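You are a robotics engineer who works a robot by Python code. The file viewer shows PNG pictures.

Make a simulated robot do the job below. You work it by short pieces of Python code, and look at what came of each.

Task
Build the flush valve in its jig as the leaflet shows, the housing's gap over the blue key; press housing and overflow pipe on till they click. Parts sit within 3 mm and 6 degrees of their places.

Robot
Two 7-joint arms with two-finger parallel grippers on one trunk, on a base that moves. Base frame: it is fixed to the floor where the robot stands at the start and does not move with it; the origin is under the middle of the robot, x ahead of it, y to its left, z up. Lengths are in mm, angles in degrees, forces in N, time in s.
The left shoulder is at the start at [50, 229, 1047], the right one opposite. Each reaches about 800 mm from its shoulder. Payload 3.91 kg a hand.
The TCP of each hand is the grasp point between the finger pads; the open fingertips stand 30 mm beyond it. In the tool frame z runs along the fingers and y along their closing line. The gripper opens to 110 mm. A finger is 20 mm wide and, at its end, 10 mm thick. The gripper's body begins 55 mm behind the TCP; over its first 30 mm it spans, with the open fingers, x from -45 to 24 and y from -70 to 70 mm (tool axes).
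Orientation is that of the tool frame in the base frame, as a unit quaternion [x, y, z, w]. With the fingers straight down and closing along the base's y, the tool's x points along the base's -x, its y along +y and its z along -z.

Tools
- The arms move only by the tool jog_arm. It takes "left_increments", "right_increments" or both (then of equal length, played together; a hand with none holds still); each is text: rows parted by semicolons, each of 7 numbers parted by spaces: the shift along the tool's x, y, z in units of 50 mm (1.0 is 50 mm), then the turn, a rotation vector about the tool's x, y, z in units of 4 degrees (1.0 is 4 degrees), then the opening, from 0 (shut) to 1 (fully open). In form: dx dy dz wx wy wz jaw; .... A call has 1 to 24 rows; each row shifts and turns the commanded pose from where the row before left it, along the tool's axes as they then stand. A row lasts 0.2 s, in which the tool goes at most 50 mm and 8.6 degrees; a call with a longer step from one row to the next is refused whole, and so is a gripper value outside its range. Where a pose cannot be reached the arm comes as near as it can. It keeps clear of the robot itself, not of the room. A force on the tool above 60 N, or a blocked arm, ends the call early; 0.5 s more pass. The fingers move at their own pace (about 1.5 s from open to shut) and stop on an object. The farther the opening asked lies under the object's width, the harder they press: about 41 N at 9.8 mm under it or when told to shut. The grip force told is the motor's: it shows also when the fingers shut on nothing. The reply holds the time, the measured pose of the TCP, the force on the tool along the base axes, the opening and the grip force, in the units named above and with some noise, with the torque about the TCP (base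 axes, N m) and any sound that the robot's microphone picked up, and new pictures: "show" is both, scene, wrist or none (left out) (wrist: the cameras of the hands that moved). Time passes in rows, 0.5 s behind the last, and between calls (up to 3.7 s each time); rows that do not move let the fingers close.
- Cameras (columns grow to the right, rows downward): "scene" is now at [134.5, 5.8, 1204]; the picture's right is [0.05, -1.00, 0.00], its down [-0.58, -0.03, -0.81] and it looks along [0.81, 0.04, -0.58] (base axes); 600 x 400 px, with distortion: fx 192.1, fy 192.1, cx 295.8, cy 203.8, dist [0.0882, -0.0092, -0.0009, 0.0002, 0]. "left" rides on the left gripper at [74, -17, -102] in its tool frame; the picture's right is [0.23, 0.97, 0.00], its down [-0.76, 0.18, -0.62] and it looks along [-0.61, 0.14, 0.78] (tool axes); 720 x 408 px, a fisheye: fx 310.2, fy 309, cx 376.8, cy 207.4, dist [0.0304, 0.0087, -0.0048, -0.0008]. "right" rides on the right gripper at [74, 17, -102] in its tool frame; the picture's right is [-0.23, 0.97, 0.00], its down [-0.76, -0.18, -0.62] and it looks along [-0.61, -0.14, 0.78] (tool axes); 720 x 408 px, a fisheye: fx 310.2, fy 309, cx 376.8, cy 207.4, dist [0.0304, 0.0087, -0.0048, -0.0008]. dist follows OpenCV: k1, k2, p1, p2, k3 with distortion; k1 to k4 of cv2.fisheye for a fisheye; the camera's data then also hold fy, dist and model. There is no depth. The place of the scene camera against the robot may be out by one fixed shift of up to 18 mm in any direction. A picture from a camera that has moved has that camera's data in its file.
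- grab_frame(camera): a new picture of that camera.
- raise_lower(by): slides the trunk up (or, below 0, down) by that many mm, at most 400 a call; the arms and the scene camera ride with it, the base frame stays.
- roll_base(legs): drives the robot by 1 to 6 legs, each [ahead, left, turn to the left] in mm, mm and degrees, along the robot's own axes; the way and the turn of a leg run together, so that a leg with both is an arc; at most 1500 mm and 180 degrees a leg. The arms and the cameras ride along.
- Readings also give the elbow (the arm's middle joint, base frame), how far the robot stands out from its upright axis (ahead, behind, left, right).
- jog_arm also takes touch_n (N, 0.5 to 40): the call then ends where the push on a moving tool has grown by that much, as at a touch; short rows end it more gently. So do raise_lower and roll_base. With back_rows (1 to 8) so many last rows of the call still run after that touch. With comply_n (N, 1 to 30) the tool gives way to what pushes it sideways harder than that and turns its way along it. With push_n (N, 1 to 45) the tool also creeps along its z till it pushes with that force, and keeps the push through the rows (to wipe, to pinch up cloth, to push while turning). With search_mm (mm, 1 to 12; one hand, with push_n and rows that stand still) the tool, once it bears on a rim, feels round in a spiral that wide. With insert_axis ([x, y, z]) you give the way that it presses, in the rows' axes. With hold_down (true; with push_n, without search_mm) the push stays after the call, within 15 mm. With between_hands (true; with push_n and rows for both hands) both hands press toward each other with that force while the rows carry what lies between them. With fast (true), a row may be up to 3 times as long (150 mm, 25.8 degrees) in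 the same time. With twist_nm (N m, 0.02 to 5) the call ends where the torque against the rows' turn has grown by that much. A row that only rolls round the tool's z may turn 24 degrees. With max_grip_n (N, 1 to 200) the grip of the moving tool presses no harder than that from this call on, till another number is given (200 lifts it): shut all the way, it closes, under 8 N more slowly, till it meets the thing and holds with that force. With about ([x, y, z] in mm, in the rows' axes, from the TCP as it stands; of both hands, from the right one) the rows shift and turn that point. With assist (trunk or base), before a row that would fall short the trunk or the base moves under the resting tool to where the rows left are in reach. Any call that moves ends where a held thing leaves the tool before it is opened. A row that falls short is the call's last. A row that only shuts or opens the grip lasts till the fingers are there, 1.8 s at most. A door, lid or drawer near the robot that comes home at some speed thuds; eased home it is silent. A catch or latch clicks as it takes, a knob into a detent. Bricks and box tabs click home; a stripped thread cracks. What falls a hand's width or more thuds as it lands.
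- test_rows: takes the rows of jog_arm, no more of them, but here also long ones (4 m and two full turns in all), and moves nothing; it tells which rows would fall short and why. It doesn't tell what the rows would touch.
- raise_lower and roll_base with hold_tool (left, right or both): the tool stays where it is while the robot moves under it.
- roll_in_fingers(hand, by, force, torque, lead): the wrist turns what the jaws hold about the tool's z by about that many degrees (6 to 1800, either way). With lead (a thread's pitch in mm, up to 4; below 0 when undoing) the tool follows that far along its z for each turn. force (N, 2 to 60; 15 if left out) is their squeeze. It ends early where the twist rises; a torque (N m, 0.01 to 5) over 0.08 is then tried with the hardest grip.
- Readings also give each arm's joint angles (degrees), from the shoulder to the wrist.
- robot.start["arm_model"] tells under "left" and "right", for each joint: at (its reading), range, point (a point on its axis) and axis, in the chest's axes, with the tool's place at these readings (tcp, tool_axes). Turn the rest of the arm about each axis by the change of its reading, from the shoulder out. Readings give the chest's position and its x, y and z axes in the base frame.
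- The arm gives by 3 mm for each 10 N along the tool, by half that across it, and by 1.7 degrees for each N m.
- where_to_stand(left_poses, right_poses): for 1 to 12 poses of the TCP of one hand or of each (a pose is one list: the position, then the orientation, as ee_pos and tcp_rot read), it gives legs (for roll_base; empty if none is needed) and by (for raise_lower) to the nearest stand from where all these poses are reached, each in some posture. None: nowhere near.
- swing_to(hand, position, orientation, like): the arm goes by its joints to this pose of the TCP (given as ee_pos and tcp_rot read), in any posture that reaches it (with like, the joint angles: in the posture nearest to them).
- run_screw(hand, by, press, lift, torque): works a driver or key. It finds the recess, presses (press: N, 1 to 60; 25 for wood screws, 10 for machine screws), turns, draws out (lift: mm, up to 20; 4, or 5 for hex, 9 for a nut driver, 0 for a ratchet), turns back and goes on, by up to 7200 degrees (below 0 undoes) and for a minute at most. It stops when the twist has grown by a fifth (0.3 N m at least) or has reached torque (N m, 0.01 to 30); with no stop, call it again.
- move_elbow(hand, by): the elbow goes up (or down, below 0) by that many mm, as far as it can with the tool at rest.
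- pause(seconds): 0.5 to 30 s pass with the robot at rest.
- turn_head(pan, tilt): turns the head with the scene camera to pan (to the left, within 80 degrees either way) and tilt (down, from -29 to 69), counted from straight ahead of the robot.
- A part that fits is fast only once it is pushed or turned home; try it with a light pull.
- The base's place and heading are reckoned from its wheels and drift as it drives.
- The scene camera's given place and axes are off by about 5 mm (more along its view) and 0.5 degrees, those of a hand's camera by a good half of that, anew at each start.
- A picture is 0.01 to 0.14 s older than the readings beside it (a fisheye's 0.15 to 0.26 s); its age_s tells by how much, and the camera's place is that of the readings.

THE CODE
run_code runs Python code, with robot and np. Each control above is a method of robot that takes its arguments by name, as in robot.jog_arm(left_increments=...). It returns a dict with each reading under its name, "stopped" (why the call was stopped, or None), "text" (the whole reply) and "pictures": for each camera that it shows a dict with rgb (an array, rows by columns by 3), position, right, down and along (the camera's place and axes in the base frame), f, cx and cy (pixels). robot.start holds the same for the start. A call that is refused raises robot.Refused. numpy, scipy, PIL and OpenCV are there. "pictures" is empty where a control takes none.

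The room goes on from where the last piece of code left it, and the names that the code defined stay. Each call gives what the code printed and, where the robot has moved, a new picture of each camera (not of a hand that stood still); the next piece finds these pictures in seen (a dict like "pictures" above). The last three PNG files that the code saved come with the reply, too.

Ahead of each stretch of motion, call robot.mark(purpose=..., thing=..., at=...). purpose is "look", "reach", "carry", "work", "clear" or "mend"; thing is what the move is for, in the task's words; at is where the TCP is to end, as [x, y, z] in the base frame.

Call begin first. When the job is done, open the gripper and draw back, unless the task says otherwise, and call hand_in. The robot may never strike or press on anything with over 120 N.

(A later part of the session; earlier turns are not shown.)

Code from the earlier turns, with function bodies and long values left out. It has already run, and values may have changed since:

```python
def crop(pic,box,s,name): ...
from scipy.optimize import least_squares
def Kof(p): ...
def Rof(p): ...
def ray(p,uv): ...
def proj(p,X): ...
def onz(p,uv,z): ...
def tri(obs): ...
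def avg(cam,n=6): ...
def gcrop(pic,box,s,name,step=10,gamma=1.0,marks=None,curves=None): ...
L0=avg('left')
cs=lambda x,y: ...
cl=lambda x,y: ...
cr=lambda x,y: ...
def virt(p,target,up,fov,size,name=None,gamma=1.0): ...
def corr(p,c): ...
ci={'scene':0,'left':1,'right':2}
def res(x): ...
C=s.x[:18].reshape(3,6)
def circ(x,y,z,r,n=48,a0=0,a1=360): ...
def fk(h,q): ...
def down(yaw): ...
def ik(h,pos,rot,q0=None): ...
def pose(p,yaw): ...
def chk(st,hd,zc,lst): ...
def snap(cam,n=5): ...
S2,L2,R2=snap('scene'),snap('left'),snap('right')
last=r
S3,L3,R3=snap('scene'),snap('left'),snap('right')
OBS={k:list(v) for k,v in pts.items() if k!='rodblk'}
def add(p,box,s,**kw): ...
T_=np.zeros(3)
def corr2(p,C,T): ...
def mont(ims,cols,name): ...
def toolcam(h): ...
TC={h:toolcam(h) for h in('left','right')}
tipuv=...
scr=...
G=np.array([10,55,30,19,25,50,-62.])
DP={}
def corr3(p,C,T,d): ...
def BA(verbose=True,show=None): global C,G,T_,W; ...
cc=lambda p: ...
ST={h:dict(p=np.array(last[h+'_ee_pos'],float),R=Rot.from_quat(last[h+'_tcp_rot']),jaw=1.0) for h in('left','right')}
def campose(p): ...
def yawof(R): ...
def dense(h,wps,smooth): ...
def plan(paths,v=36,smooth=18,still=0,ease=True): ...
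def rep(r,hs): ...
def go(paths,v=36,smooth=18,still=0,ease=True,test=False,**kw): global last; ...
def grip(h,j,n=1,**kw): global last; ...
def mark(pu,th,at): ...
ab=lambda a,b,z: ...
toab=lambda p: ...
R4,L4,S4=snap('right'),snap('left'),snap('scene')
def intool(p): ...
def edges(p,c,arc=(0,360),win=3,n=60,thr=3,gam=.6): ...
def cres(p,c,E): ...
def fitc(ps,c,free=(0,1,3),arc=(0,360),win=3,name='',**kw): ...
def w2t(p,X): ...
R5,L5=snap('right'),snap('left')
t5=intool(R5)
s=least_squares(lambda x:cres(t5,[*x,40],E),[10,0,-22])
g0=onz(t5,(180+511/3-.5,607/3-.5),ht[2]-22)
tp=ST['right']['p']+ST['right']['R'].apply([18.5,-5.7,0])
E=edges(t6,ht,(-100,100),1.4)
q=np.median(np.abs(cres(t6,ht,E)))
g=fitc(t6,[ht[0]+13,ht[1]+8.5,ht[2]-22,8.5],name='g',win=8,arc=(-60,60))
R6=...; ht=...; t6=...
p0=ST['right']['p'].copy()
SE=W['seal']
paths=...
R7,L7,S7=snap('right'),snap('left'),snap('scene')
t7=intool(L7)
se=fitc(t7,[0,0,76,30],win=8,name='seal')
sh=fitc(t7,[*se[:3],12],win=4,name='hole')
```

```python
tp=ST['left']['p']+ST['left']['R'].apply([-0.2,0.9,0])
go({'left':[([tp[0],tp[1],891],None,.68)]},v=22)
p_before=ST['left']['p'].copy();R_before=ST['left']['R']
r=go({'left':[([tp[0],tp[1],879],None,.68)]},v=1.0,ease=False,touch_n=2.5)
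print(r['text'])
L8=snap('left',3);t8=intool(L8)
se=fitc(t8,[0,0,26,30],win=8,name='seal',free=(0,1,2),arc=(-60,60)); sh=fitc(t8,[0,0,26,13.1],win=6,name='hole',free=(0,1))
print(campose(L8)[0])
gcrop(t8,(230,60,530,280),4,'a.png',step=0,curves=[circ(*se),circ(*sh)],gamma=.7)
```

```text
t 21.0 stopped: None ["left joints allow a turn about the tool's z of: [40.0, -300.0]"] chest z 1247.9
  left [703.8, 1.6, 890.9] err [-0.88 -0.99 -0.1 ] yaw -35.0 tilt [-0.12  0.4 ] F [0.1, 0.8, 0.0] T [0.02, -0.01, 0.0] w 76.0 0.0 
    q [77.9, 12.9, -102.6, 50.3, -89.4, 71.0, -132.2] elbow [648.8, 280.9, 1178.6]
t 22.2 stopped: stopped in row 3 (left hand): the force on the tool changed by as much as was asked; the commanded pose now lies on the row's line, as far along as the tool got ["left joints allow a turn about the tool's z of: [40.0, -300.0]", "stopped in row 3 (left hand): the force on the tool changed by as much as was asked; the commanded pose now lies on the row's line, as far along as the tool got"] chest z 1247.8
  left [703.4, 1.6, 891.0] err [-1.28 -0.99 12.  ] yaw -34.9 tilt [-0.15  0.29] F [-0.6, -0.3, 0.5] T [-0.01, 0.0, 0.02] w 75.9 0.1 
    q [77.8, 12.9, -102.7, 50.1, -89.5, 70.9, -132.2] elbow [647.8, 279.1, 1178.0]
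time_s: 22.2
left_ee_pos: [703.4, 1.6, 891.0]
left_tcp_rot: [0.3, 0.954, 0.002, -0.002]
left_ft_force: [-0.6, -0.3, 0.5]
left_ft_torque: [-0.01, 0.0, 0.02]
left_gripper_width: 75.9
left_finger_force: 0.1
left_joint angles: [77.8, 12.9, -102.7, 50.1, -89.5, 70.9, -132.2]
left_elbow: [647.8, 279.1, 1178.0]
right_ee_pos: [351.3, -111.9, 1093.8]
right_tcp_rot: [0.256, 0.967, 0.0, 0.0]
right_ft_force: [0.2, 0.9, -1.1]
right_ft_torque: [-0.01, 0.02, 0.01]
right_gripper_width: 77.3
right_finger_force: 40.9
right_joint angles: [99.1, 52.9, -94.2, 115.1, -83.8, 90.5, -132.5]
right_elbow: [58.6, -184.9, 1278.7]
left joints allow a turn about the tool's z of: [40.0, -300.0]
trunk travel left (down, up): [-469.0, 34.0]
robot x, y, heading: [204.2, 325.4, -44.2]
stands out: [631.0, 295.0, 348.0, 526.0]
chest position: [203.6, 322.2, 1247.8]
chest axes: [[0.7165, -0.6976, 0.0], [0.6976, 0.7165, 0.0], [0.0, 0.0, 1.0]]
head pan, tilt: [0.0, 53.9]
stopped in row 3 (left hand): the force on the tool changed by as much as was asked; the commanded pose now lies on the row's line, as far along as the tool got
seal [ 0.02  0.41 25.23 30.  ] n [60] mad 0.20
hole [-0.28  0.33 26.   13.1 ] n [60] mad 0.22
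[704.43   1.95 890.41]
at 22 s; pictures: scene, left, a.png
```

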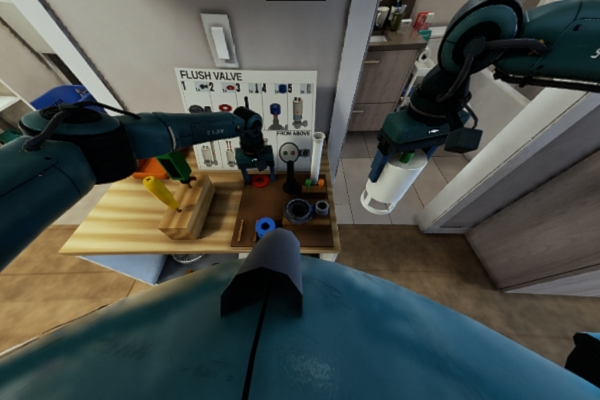

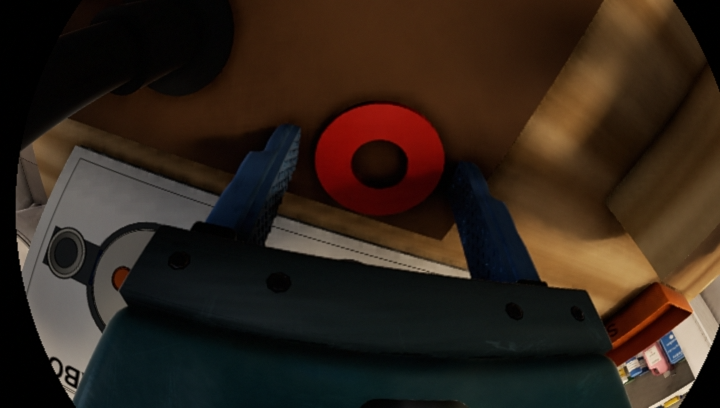

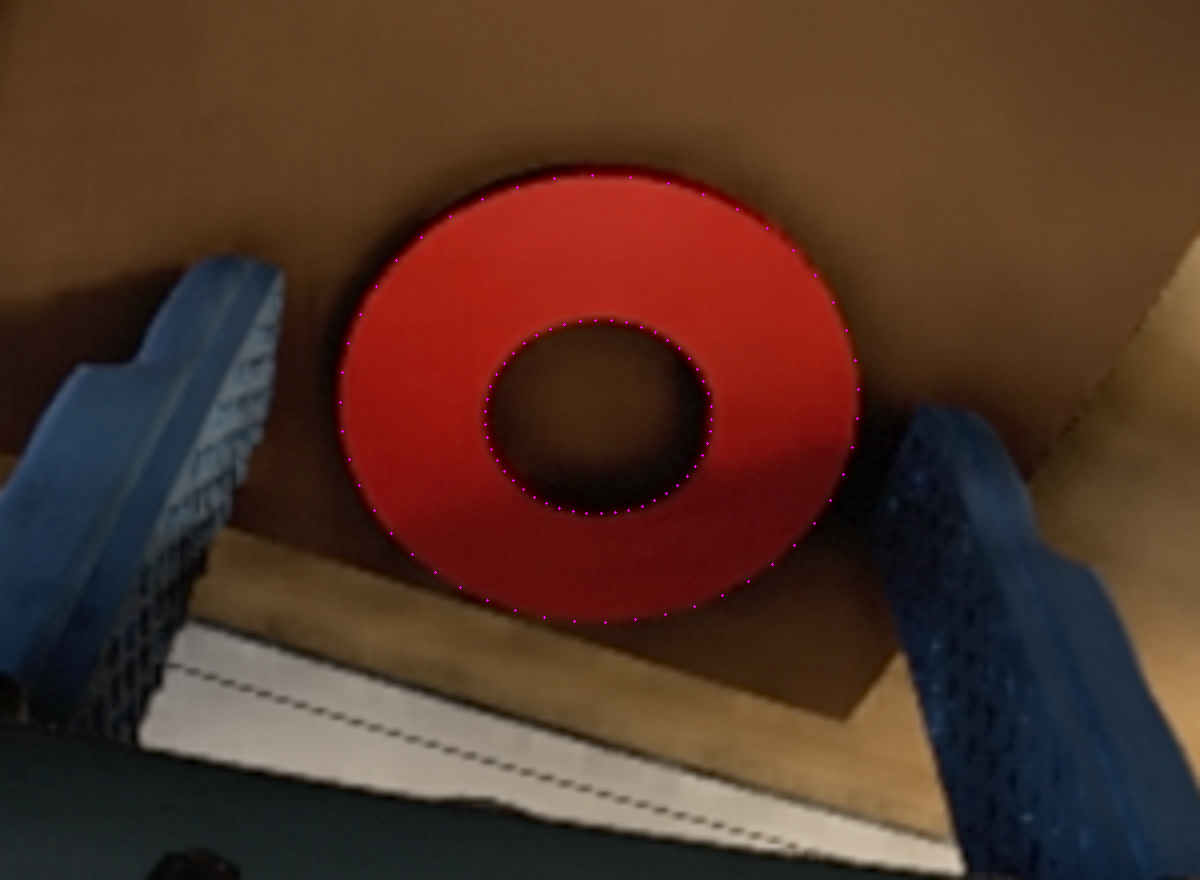

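```python
L8=snap('left');R8=snap('right');t8=intool(L8)
print(campose(L7)[0],campose(L8)[0],L7['age_s'],L8['age_s'])
se=fitc(t8,[0,0,25.5,30],win=3,name='seal'); sh=fitc(t8,[0,0,25.5,13.1],win=3,name='hole')
gcrop(cc(L7),(30,0,480,280),2.9,'a.png',step=20,gamma=.6,marks=[W[k] for k in W])
gcrop(cc(L8),(30,20,480,300),2.9,'b.png',step=20,gamma=.6,marks=[W[k] for k in W])
pl,Rl=campose(L8)
gcrop(cc(R8),(450,0,700,280),4,'c.png',step=20,gamma=.6,marks=[W[k] for k in W]+[pl+Rl.apply([x,38,30]) for x in(-10,10)])
```

```text
[703.67   2.25 935.13] [704.43   1.95 890.41] 0.254 0.227
seal [-0.12  0.34 25.5  30.02] n [59] mad 0.16
hole [-0.03  0.33 25.5  13.19] n [60] mad 0.19
at 22 s; pictures: a.png, b.png, c.png
```

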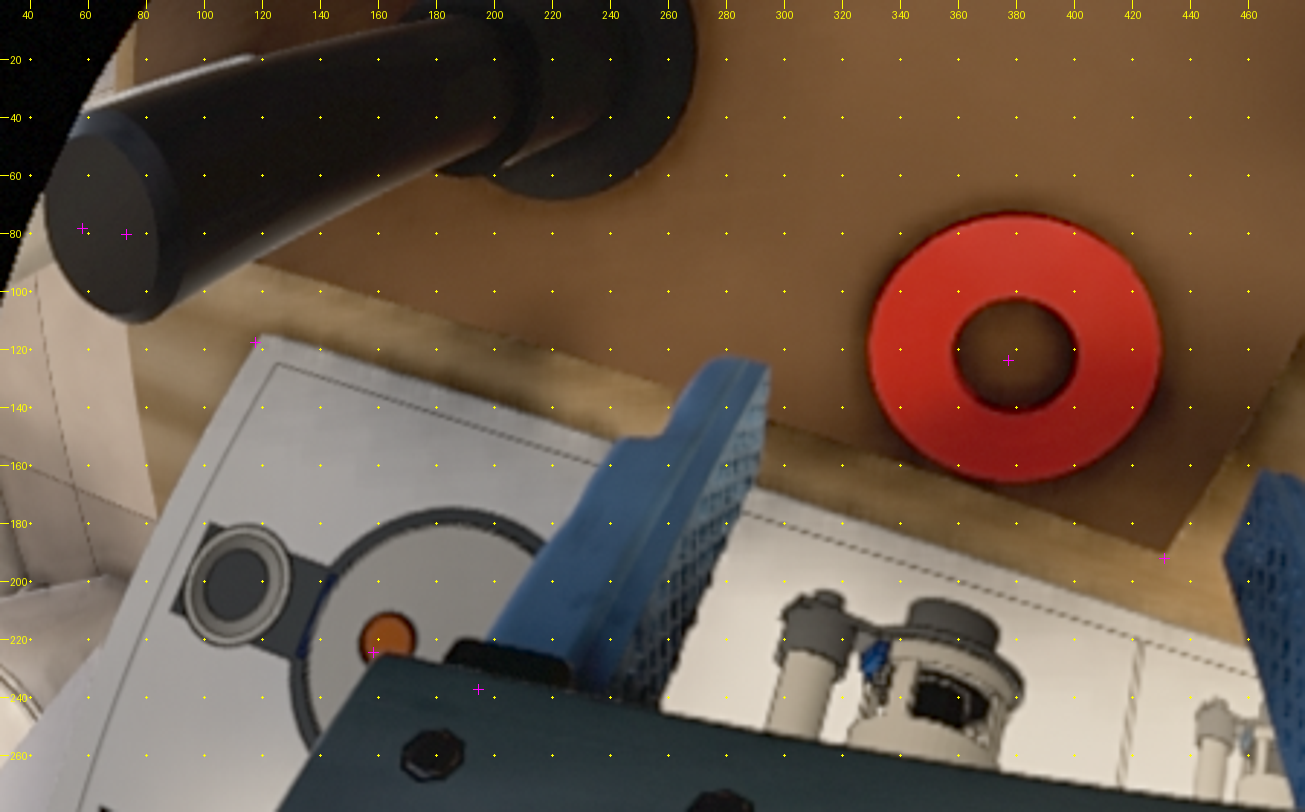

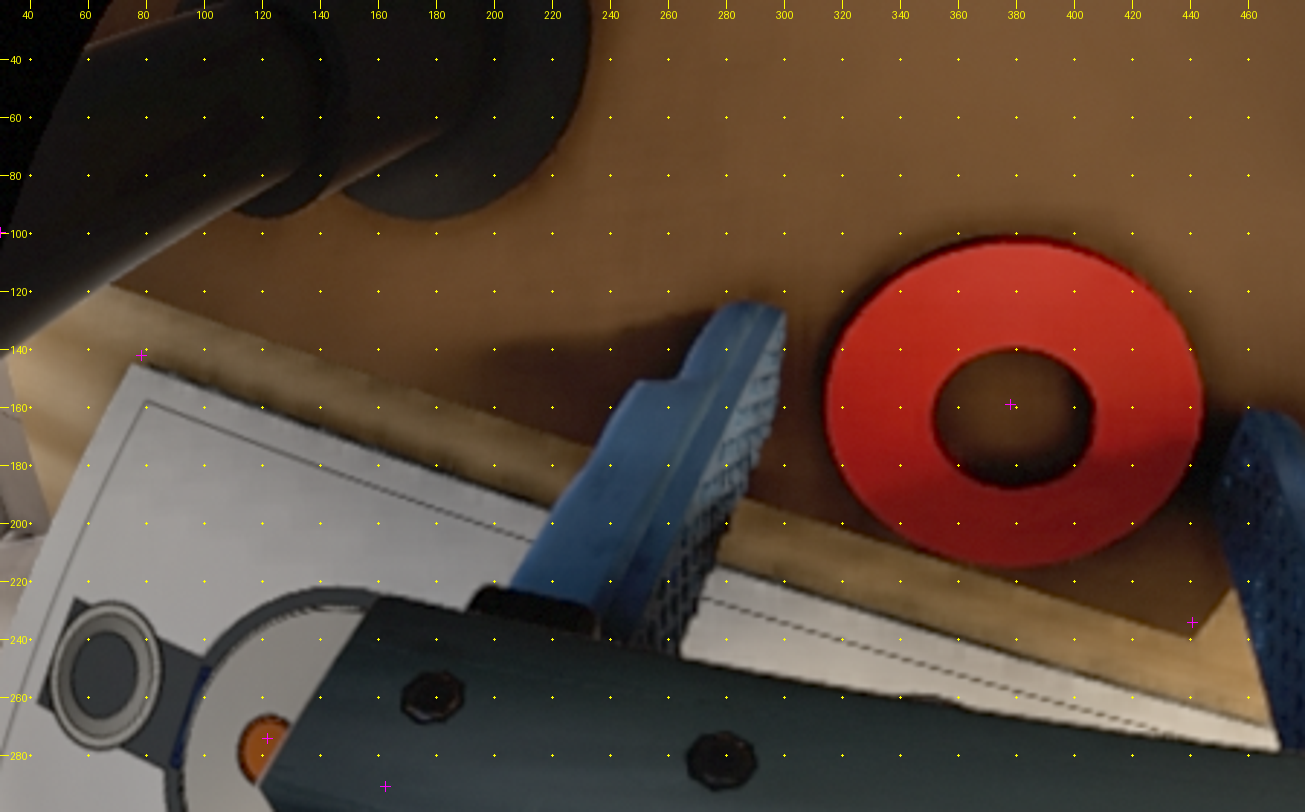

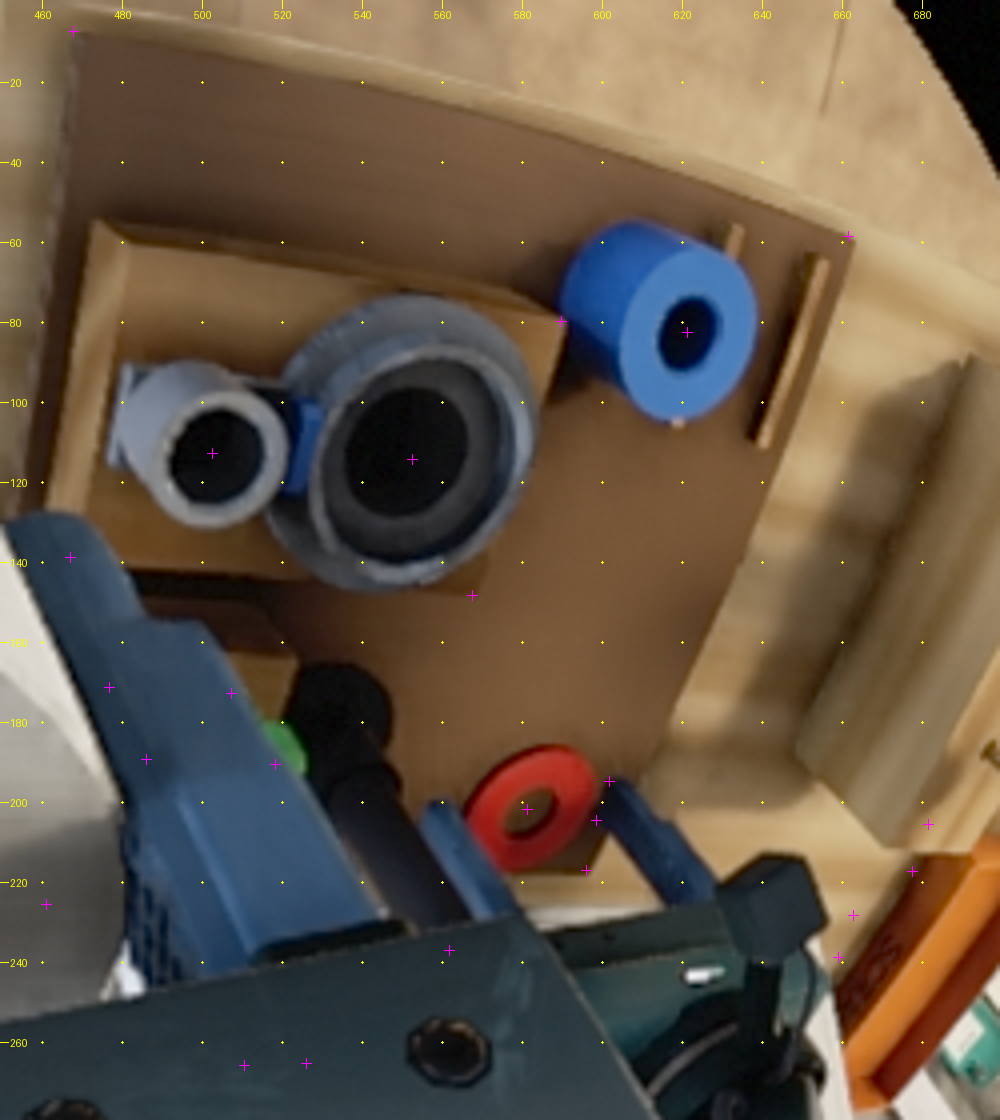

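```python
ST['left']['p']=np.array([704.0,2.0,890.6]);ST['left']['R']=down(-35)
grip('left',0.0,max_grip_n=25)
add(L8,(30,20),2.9,leafBR=(131,364),matF=(1194,637))
add(R8,(450,0),4,matN=(78,33),matL=(855,240),sock=(216,457),float=(688,333),jigL=(565,321),seal=(530,810),matF=(588,875))
add(R5,(60,0),2.8,sock=(137,240),orange=(223,555),green=(339,561),jigR=(201,362))
OBS['seal'].append((L8,proj(t8,se[:3])))
import inspect
R4['lag']=4.;R5['lag']=2.;L4['lag']=2.;L2['lag']=1.5;R2['lag']=1.5
def BA(verbose=True,show=None):
    global C,T_,W,G
    names=[k for k in OBS if len(OBS[k])>1]
    pics={}
    for i,k in enumerate(names):
        for p,uv in OBS[k]: pics.setdefault(id(p),[p,[],[]]); pics[id(p)][1].append(i); pics[id(p)][2].append(uv)
    n=len(pics); o=28+6*n
    def res(x):
        C=x[:18].reshape(3,6); T=x[18:21]; G=x[21:28]; D=x[28:o].reshape(-1,6); X=x[o:].reshape(-1,3); r=[]
        for (p,I,U),d in zip(pics.values(),D): r+=list(((proj(corr3(p,C,T,d),X[I])-np.array(U))/p.get('sig',0.4)).ravel())+list(d/([p.get('lag',.7)]*3+[.08]*3))
        r+=list(C[0]/[10,10,10,.4,.4,.4])+list(C[1]/[2,2,3,.25,.25,.25])+list(C[2]/[2,2,3,.25,.25,.25])
        tp=np.array([[G[0],-G[1],G[2]],[-G[0],-G[1],G[2]],[G[0],G[1],G[2]],[-G[0],G[1],G[2]]]); sc=np.array([[G[3],y,G[6]] for y in(-G[5],-G[4],G[4],G[5])])
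        for h in TC:
            q=corr(TC[h],C[ci[h]]); r+=list(((proj(q,tp)-tipuv[h])/.5).ravel())+list(((proj(q,sc)-scr[h])/.3).ravel())
        r+=list((G[:3]-[10,54.95,30])/[.3,.3,.6])
        g=lambda k:X[names.index(k)]
        r+=[(g('matL')[2]-g(k)[2])*3 for k in('matN','matR','matF')]+[(g('jigL')[2]-g('jigR')[2])*3,(g('jigL')[2]-g('jigfar')[2])*3,(g('gsl')[2]-g('osl')[2])*3,(g('matF')[2]-860)/1.5]
        return np.array(r)
    x0=np.r_[C.ravel(),T_,G,np.concatenate([DP.get(k,np.zeros(6)) for k in pics]),np.concatenate([W[k] if k in W else tri([(corr2(p,C,T_),uv) for p,uv in OBS[k]])[0] for k in names])]
    s=least_squares(res,x0,loss='soft_l1',f_scale=2,max_nfev=40); C=s.x[:18].reshape(3,6); T_=s.x[18:21];G=s.x[21:28]
    DP.update(zip(pics,s.x[28:o].reshape(-1,6)))
    sd=np.sqrt(np.diag(np.linalg.inv(s.jac.T@s.jac)))
    W=dict(zip(names,s.x[o:].reshape(-1,3)))
    print(C,T_,G,2*s.cost,len(s.fun)-len(x0)); print('sd',sd[6:18])
    for i,k in enumerate(names):
        if verbose and (show is None or k in show): print(k,W[k],sd[o+3*i:o+3+3*i],[round(float(np.linalg.norm(proj(cc(p),W[k])-uv)),1) for p,uv in OBS[k]])
BA()
for n_,p in dict(R4=R4,R5=R5,L4=L4,L8=L8,R8=R8,L2=L2,R2=R2,L3=L3,R3=R3).items(): print(n_,Rof(p).T@DP[id(p)][:3])
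ps=[cc(R5),cc(L0),cc(R8),cc(R3)]
b=W['base']
ro=fitc(ps,[b[0],b[1],b[2]+1,35],free=(0,1,2,3),win=2,name='rim outer')
ri=fitc(ps,[*ro[:3],32],free=(3,),win=1.5,name='rim inner')
ho=fitc(ps,[ro[0],ro[1],ro[2]-10,20],free=(0,1,2,3),name='hole')
so=fitc([cc(R5),cc(R8),cc(R3)],[*W['sock'],13.5],free=(0,1,2,3),name='sock in')
gcrop(cc(R5),(80,0,300,135),6,'a.png',step=0,gamma=.6,curves=[circ(*c) for c in(ro,ri,ho,so)])
gcrop(cc(R6),(95,5,315,155),6,'b.png',step=0,gamma=.6)
```

```text
t 23.3 stopped: None ["left joints allow a turn about the tool's z of: [40.0, -300.0]"] chest z 1247.8
  left [703.7, 2.3, 890.3] err [-0.3  0.3 -0.3] yaw -34.9 tilt [-0.15  0.29] F [0.2, 0.0, -0.3] T [-0.02, -0.01, 0.02] w 58.8 24.1 
    q [77.8, 13.0, -102.7, 50.4, -89.5, 70.9, -132.1] elbow [648.5, 279.9, 1179.2]
[[ 6.5   9.8   3.45 -0.04 -0.18  0.11]
 [-1.27 -0.6   3.92 -0.11  0.12 -0.19]
 [ 1.91 -1.78  0.91 -0.23  0.26  0.31]] [2.79 0.46 0.21] [  9.67  55.61  29.39  22.89  25.33  46.15 -63.98] 210.2606676276967 220
sd [0.21 0.48 1.06 0.1  0.08 0.05 0.22 0.47 1.08 0.09 0.07 0.05]
orange [515.89 -98.25 930.35] [0.75 0.74 1.2 ] [0.9, 0.3, 1.1, 0.8, 0.4, 0.3, 0.1, 0.8, 0.1, 0.5]
green [544.27 -70.25 930.55] [0.75 0.7  1.19] [0.6, 0.4, 0.6, 0.3, 0.9, 0.6, 0.3, 0.6, 0.1, 0.3]
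float [534.37 112.28 890.96] [0.85 0.68 1.37] [0.1, 0.3, 0.4, 0.4, 0.1, 0.4]
matL [569.63 211.37 858.08] [0.88 0.79 1.23] [0.4, 0.3, 0.4, 0.5, 0.6, 0.4, 0.7]
matN [366.98   5.74 857.87] [0.75 0.75 1.27] [0.5, 0.3, 0.3, 1.3, 0.1]
matR [ 566.25 -188.98  858.02] [0.91 0.87 1.26] [0.7, 0.2, 0.1, 0.2, 0.4, 0.3]
sock [456.57 -37.54 920.13] [0.74 0.64 1.19] [0.5, 0.6, 0.4, 0.3, 0.1, 0.1, 0.0]
base [504.49  10.59 903.67] [0.98 0.88 1.68] [0.9, 1.8, 0.8, 0.4]
stem [605.96 -55.2  971.76] [0.82 0.75 1.24] [0.3, 1.2, 0.4, 0.6, 0.8, 0.1]
jigL [504.98  74.37 890.8 ] [0.8  0.68 1.21] [0.2, 0.7, 1.0, 0.4, 0.3]
jigfar [569.2   11.2  890.79] [0.84 0.69 1.23] [0.4, 0.2, 0.3, 0.3, 0.2, 0.3]
jigR [473.77 -84.47 890.79] [0.78 0.7  1.21] [0.7, 0.3, 1.3, 0.7, 0.2, 0.2, 0.2]
ghole [544.13 -70.23 893.41] [0.81 0.76 1.29] [0.3, 0.1, 0.3, 0.2]
ohole [515.69 -98.86 893.69] [0.81 0.79 1.29] [0.4, 0.2, 0.4, 0.3]
leafg [ 706.2  -123.54  911.14] [1.02 1.05 1.46] [0.3, 0.2, 0.1, 0.3, 0.2, 0.1]
matF [768.51  16.77 858.09] [1.01 0.68 1.22] [0.5, 0.4, 0.1, 0.3, 0.1, 0.7]
seal [703.7    2.25 864.55] [0.91 0.67 1.41] [0.5, 0.1, 0.3, 0.3, 0.6, 0.3]
pipe [ 568.75 -130.36 1044.55] [0.76 0.9  1.22] [1.0, 0.9, 0.7, 0.1, 0.6]
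leafBR [ 613.92 -174.73  853.22] [0.85 1.   1.38] [1.0, 0.2, 0.5, 0.1, 0.2]
leafo [ 687.46 -143.01  910.79] [1.01 1.16 1.51] [0.2, 0.1, 0.2, 0.1, 0.1]
gsl [ 621.98   69.08 1025.33] [0.8  0.66 1.26] [0.2, 0.4, 0.2]
osl [ 637.39   41.52 1025.33] [0.81 0.68 1.26] [0.3, 0.2, 0.0]
gsl2 [ 599.44   72.03 1028.13] [0.77 0.83 1.74] [0.1, 0.2]
osl2 [ 614.19   44.77 1028.7 ] [0.79 0.96 1.7 ] [0.0, 0.0]
R4 [-0.02 -1.33 -0.37]
R5 [-0.22  0.57  1.25]
L4 [-0.94 -2.11 -0.52]
L8 [-0.64 -0.13 -0.93]
R8 [ 0.27 -0.1   0.03]
L2 [ 0.63 -0.05  2.44]
R2 [-0.71  0.67 -0.84]
L3 [-0.03  0.34  0.3 ]
R3 [0.4  0.15 0.18]
rim outer [505.16  10.89 907.34  35.18] n [60, 56, 51, 53] mad 0.19
rim inner [505.16  10.89 907.34  30.88] n [38, 54, 51, 56] mad 0.60
hole [505.11  10.86 897.37  19.68] n [60, 60, 60, 60] mad 0.19
sock in [457.08 -37.52 920.09  12.84] n [60, 60, 60] mad 0.21
at 23 s; pictures: scene, left, a.png, b.png
```

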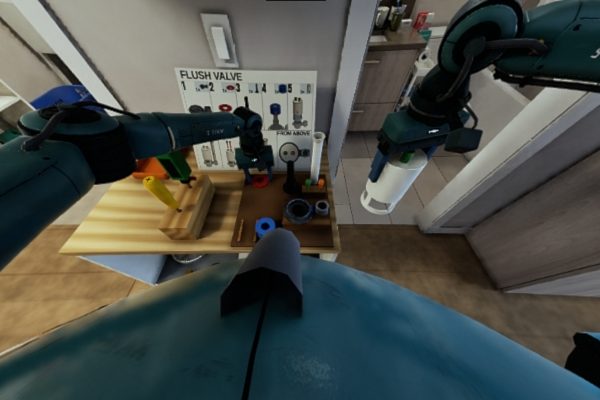

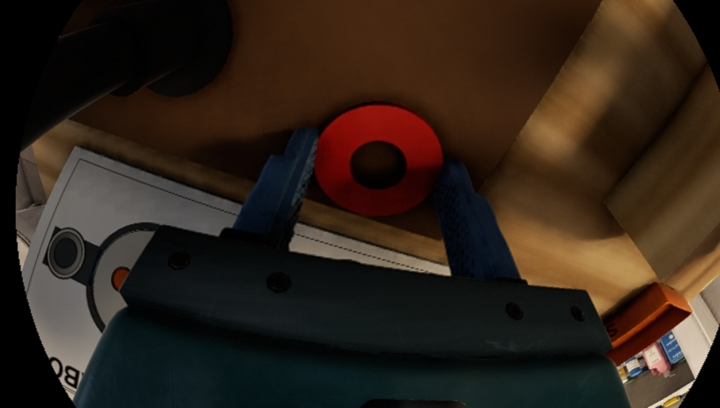

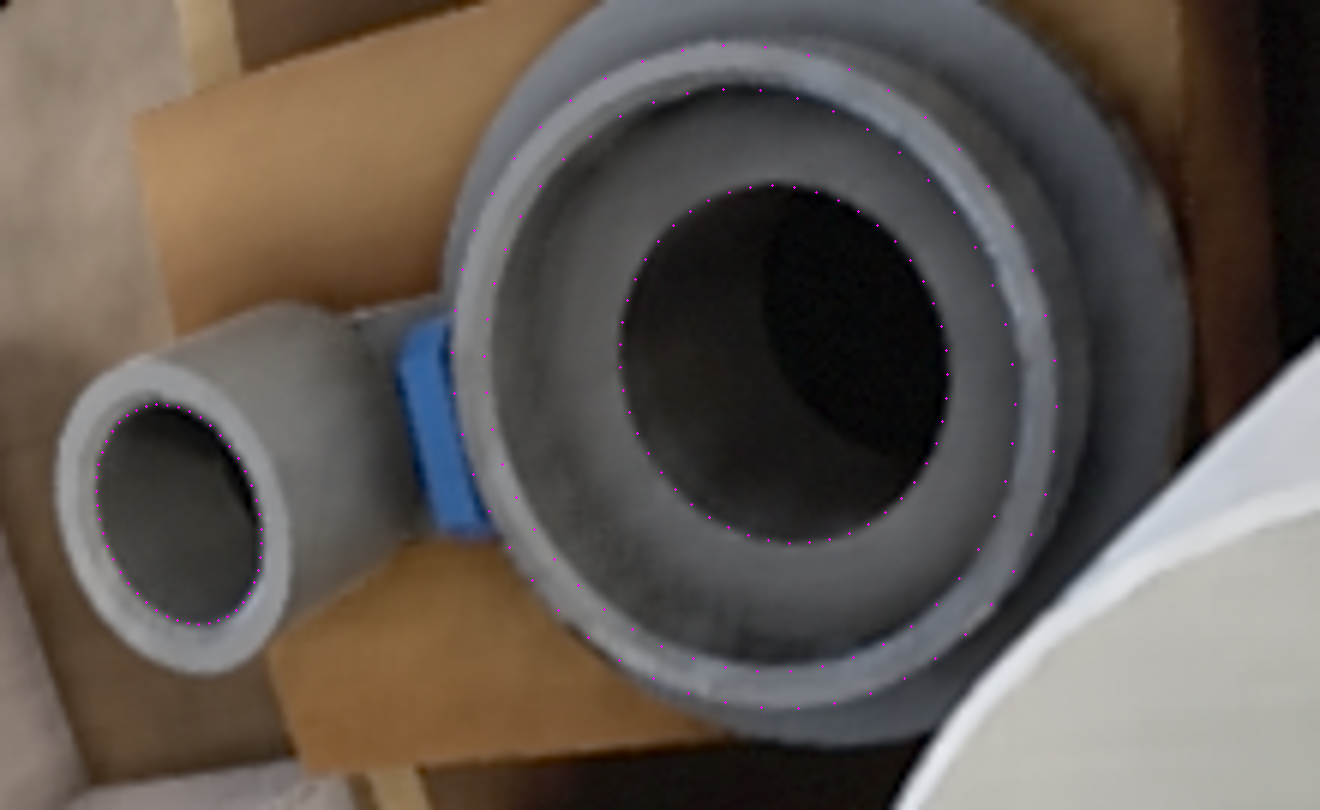

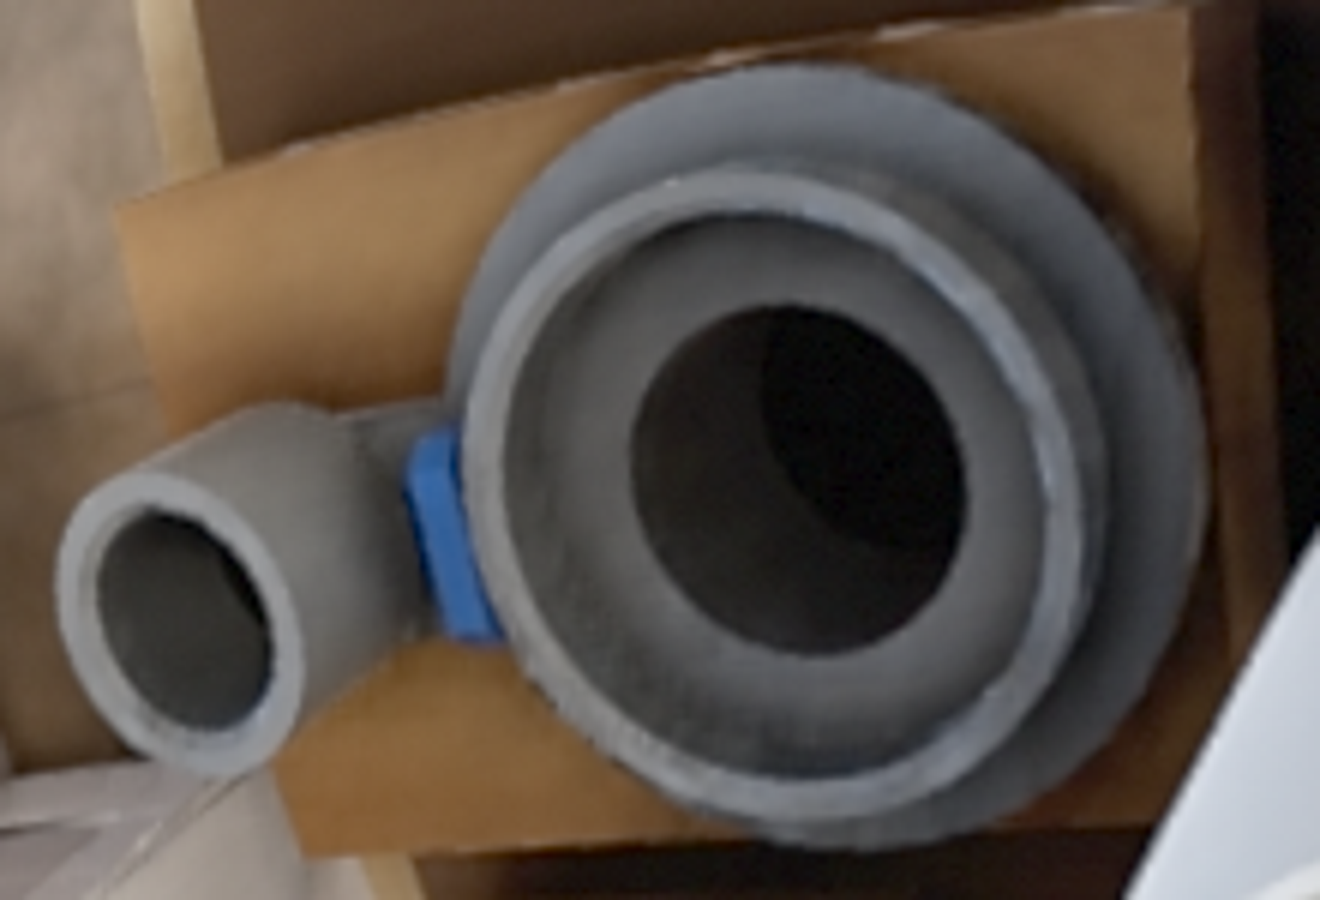

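```python
J=np.array([505.15,10.9,0])
mark('carry','seal',[J[0],J[1],940])
p0=ST['left']['p']
go({'left':[(p0+[-4,3,40],None),(ab(105,45,975),-25),(ab(8,3,975),-10),(ab(0,0,946),-10)]},v=30,smooth=12,still=1)
L9,R9=snap('left'),snap('right');t9=intool(L9)
se=fitc(t9,[0,0,25.5,30],win=5,name='seal',free=(0,1,2),arc=(110,250)); sh=fitc(t9,[0,0,25.5,13.1],win=5,name='hole')
print(campose(L9)[0])
gcrop(t9,(270,60,490,240),6,'a.png',step=0,curves=[circ(*sh),circ(0,0,38,35.2),circ(0,0,48.5,19.7),circ(0,0,49,44)],gamma=.6)
gcrop(cc(R9),(470,50,650,220),6,'b.png',step=0,gamma=.6)
```

```text
t 26.4 stopped: None ["left joints allow a turn about the tool's z of: [100.0, -240.0]"] chest z 1247.8
  left [506.3, 13.3, 944.3] err [ 1.15  2.4  -1.7 ] yaw -10.2 tilt [-0.13 -0.22] F [0.2, -0.7, 0.5] T [0.01, 0.04, 0.0] w 58.8 23.7 
    q [83.8, 11.3, -103.0, 88.6, -95.9, 75.4, -67.2] elbow [649.4, 267.0, 1212.2]
seal [-0.78 -0.27 25.45 30.  ] n [58] mad 0.18
hole [-0.85 -0.15 25.5  13.31] n [58] mad 0.19
[506.88  14.01 944.77]
at 26 s; pictures: scene, left, a.png, b.png
```

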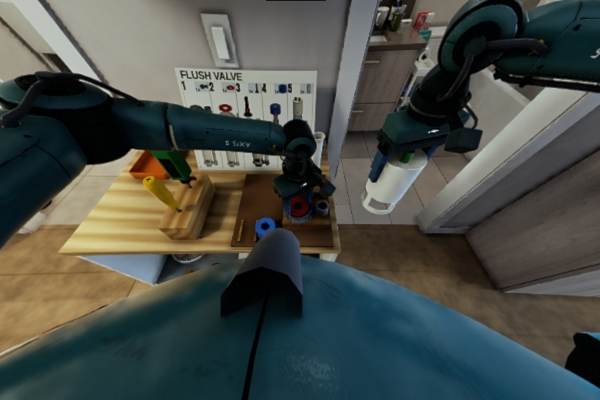

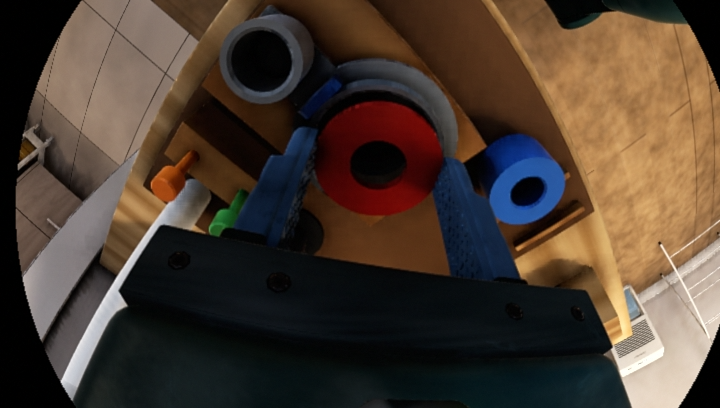

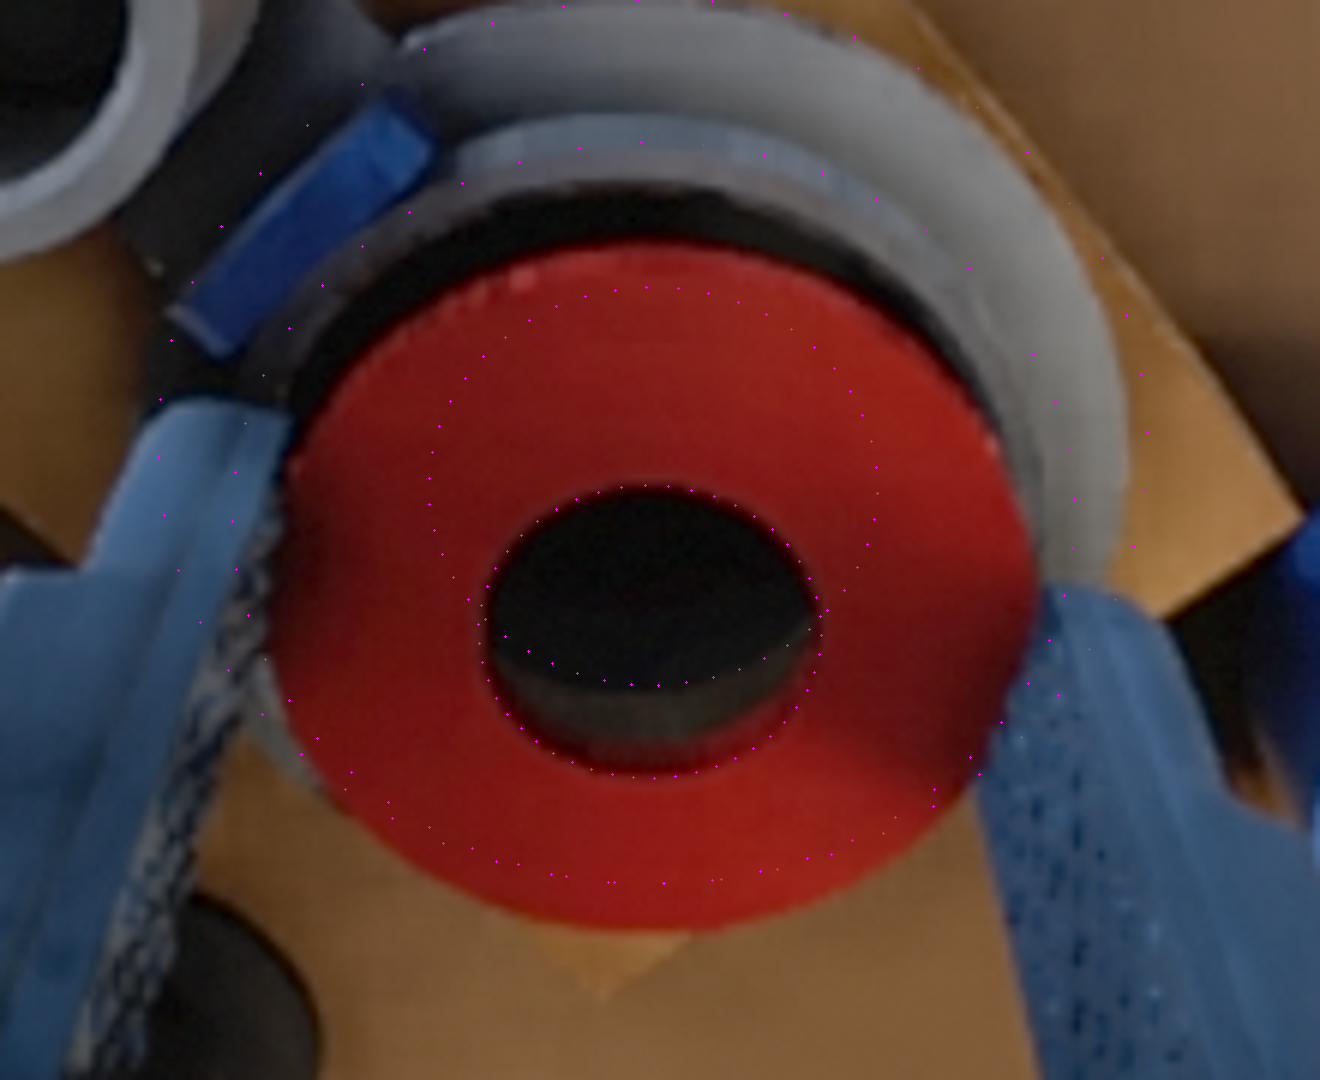

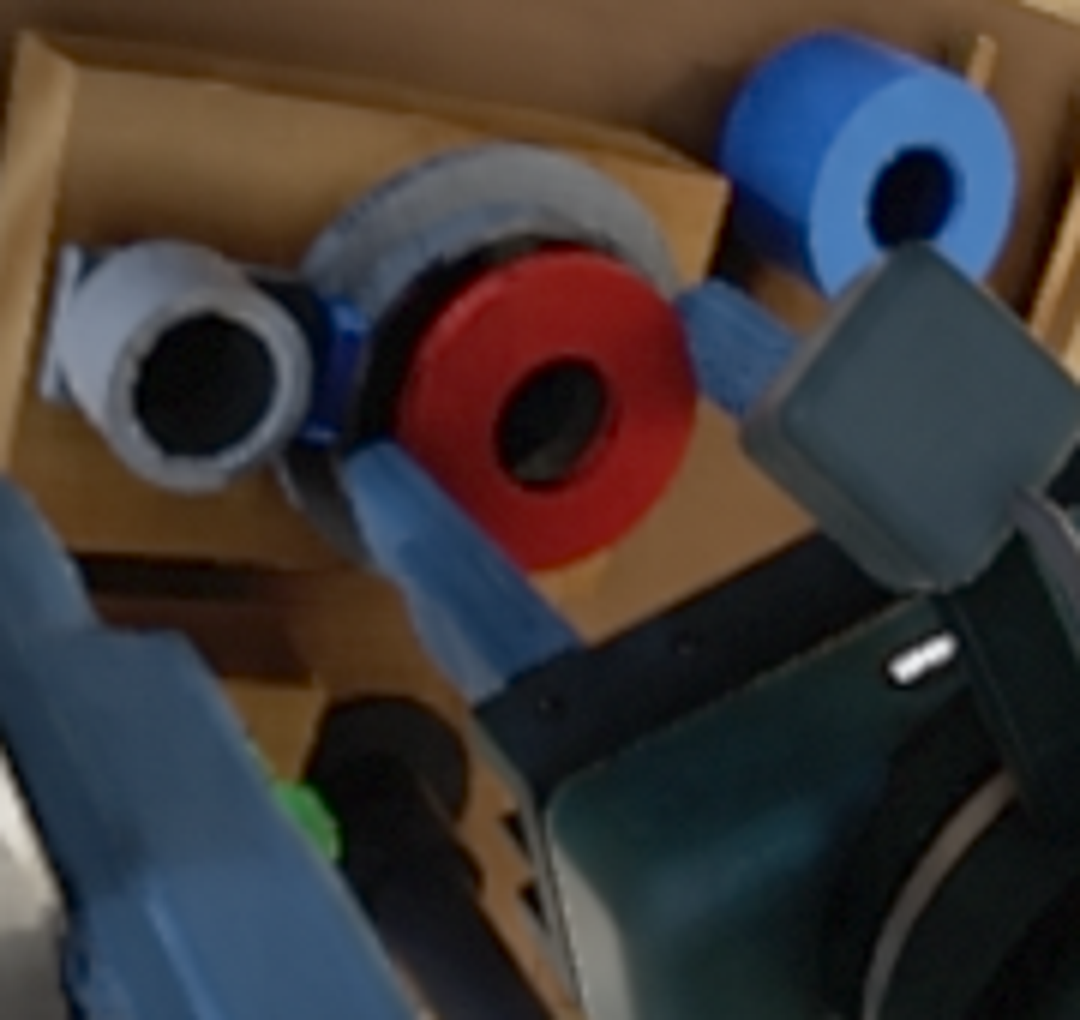

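```python
fl=fitc([cc(R5),cc(L0),cc(R8),cc(R3)],[505.15,10.9,897.4,43.5],free=(0,1,3),win=2,name='flange')
DP[id(R9)]=DP[id(R8)]
f1=fitc(t9,[0,-1.5,47.5,fl[3]],arc=(-20,85),win=5,free=(0,1),name='flange tool')
f2=fitc(t9,[0,-1.5,47.5,19.7],arc=(135,200),win=3,free=(0,1),name='hole tool')
E1=edges(t9,f1,(-20,85),1.5);E2=edges(t9,f2,(135,200),1.5)
s=least_squares(lambda x:np.r_[cres(t9,[*x,fl[3]],E1),cres(t9,[*x,19.7],E2)],f1[:3],loss='cauchy',f_scale=.4);print('joint',s.x)
pl,Rl=campose(L9)
sk=fitc(t9,[*Rl.inv().apply(so[:3]-pl),12.85],free=(0,1,2),name='sock tool'); print('base from socket',sk[:3]+Rl.inv().apply(ho[:3]-so[:3]))
fo=fitc(t9,[*Rl.inv().apply(W['float']-pl),12],name='float hole'); print('base from float',fo[:3]+Rl.inv().apply(ho[:3]-W['float']))
print('base by pose',Rl.inv().apply(ho[:3]-pl))
sw=fitc(cc(R9),[507,13,919,13.2],name='seal hole world')
sw=fitc(cc(R9),[507,13,919,30],name='seal world')
```

```text
flange [505.24  10.98 897.4   44.21] n [34, 48, 43, 40] mad 0.22
flange tool [ 0.2  -2.73 47.5  44.21] n [54] mad 0.34
hole tool [-0.82 -1.83 47.5  19.7 ] n [60] mad 0.20
joint [ 0.55 -3.18 45.05]
sock tool [ 40.72 -56.88  18.95  12.85] n [36] mad 0.40
base from socket [ 1.83 -0.72 41.25]
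float hole [-11.42 101.93  53.35  11.8 ] n [60] mad 0.19
base from float [-0.4  -3.08 47.43]
base by pose [ 0.96 -3.22 47.43]
seal hole world [506.42  13.25 919.    13.2 ] n [54] mad 0.07
seal world [506.05  12.94 919.    30.  ] n [41] mad 0.18
at 26 s; pictures: none, as the robot has not moved
```

```python
def rel(h,d): return ST[h]['p']+ST[h]['R'].apply(d)
go({'left':[(rel('left',[.9,-2.5,2.5]),None),(rel('left',[.9,-2.5,9]),None)]},v=1.3,smooth=0,ease=False,touch_n=2.5)
L10,R10=snap('left'),snap('right');t=intool(L10);DP[id(R10)]=DP[id(R8)]
pl,Rl=campose(L10);print(pl)
zz=pl[2]-897.8
se=fitc(t,[0,0,25.5,30],win=5,name='seal',free=(0,1,2),arc=(110,250))
f1=fitc(t,[0,0,zz,44.2],arc=(-20,85),win=5,free=(0,1),name='flange tool')
f2=fitc(t,[0,0,zz,19.7],arc=(150,200),win=3,free=(0,),name='hole tool')
sw=fitc(cc(R10),[505,11,pl[2]-25.5,13.2],name='seal hole world')
gcrop(t,(270,60,490,240),6,'a.png',step=0,curves=[circ(*f1),circ(*f2),circ(f1[0],f1[1],zz-11,32)],gamma=.6)
```

```text
t 28.8 stopped: stopped in row 8 (left hand): the force on the tool changed by as much as was asked; the commanded pose now lies on the row's line, as far along as the tool got ["left joints allow a turn about the tool's z of: [100.0, -240.0]", "stopped in row 8 (left hand): the force on the tool changed by as much as was asked; the commanded pose now lies on the row's line, as far along as the tool got"] chest z 1247.8
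  left [504.1, 10.5, 937.7] err [0.27 1.91 0.7 ] yaw -10.1 tilt [0.24 0.09] F [-1.1, 0.2, 0.8] T [-0.02, -0.01, 0.0] w 58.8 23.3 
    q [83.1, 10.2, -103.4, 87.0, -96.2, 75.3, -67.4] elbow [640.7, 264.1, 1204.2]
[504.84  10.16 939.1 ]
seal [ 1.29 -0.88 23.1  30.  ] n [54] mad 0.18
flange tool [-0.41  0.34 41.3  44.2 ] n [59] mad 0.35
hole tool [-1.79  0.   41.3  19.7 ] n [46] mad 0.30
seal hole world [504.16   9.68 913.6   13.26] n [60] mad 0.16
at 29 s; pictures: scene, left, a.png
```

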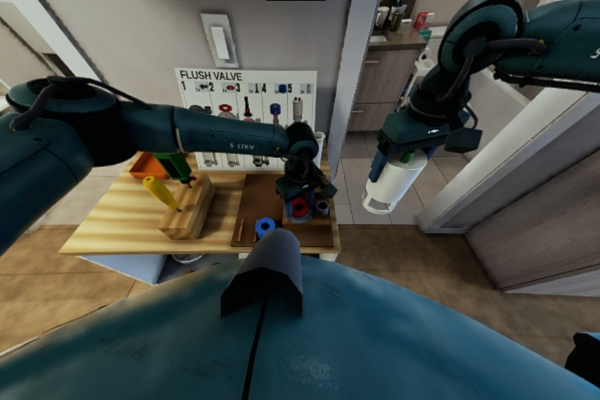

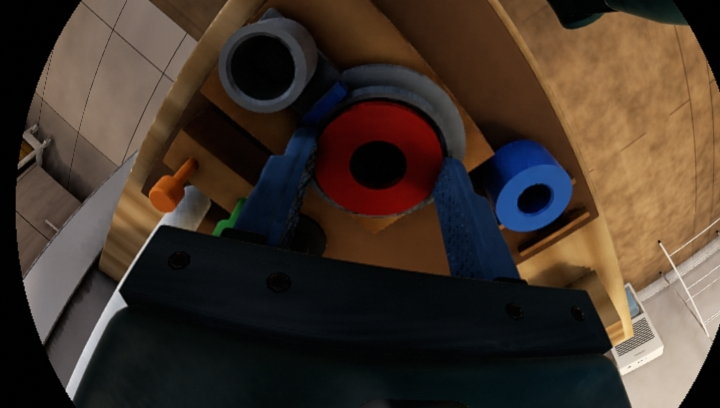

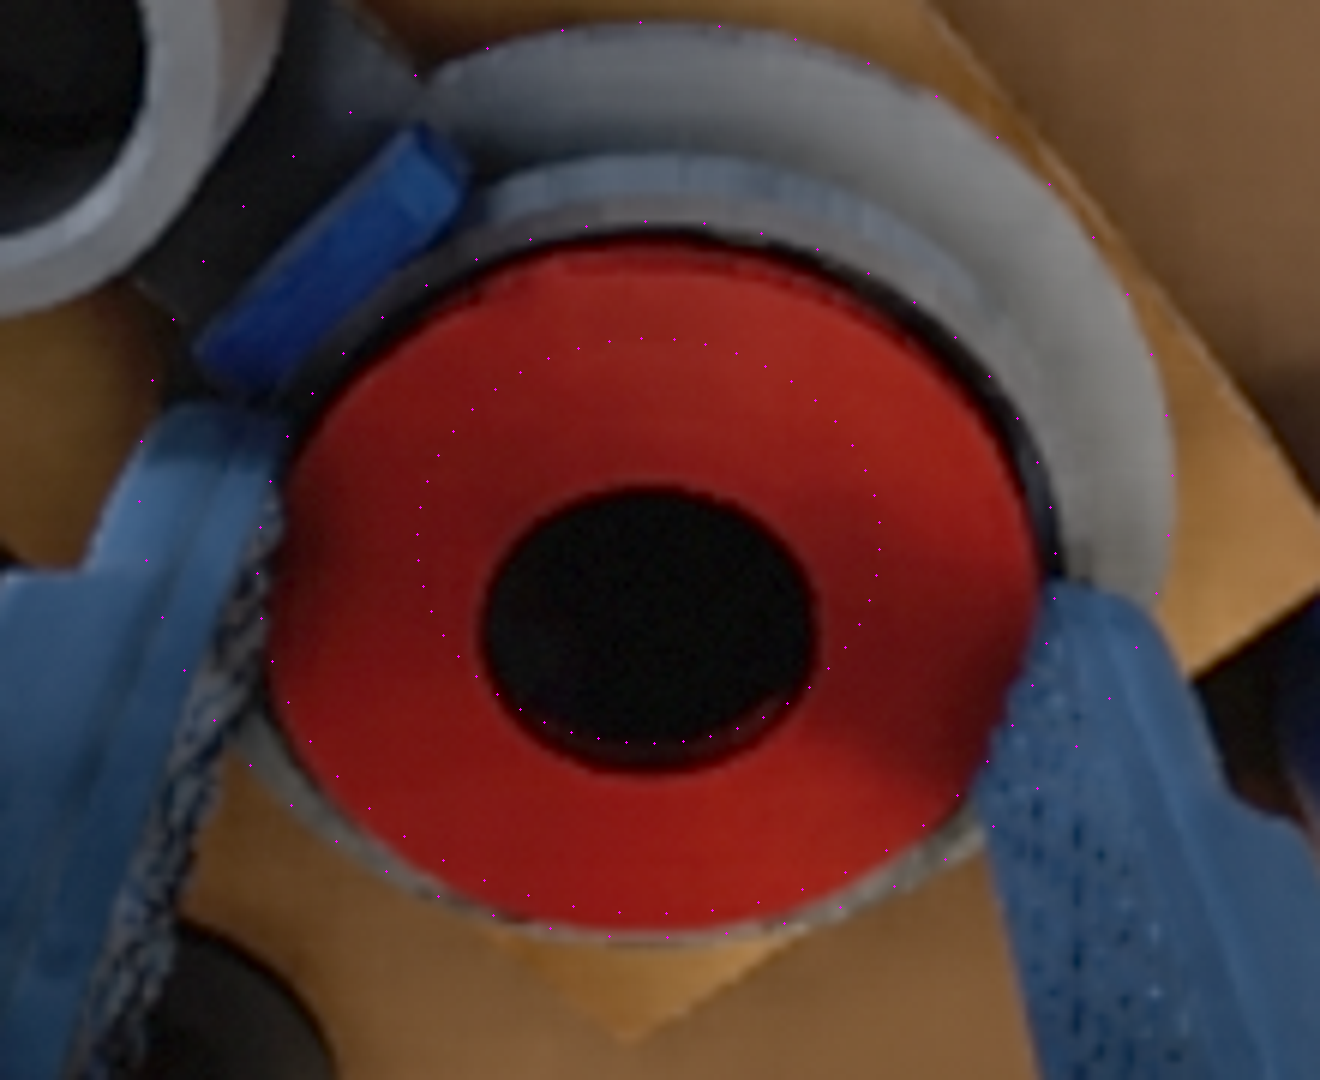

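```python
ST['left']['p']=np.array([504.4,10.2,938.4]);ST['left']['R']=down(-10)
mark('clear','seal',[504.4,10.2,938.4])
grip('left',0.61,n=2)
L11,R11=snap('left'),snap('right');t=intool(L11);DP[id(R11)]=DP[id(R8)]
se=fitc(t,[-.5,0,35.5,13.2],win=6,name='seal hole',free=(0,1,2))
gcrop(t,(270,60,490,240),6,'a.png',step=0,curves=[circ(*se)],gamma=.6)
gcrop(cc(R11),(470,50,650,220),6,'b.png',step=0,gamma=.6,curves=[circ(J[0],J[1],902.5,13.2)])
```

```text
t 29.6 stopped: None ["left joints allow a turn about the tool's z of: [100.0, -240.0]"] chest z 1247.8
  left [504.1, 10.5, 937.6] err [-0.3  0.3 -0.8] yaw -10.1 tilt [0.24 0.09] F [0.6, -0.3, -0.1] T [-0.01, 0.01, -0.03] w 67.9 0.1 
    q [83.1, 10.2, -103.4, 87.0, -96.2, 75.3, -67.4] elbow [640.7, 264.1, 1204.2]
seal hole [-0.3  -0.47 34.48 13.2 ] n [60] mad 0.17
at 30 s; pictures: scene, left, a.png, b.png
```

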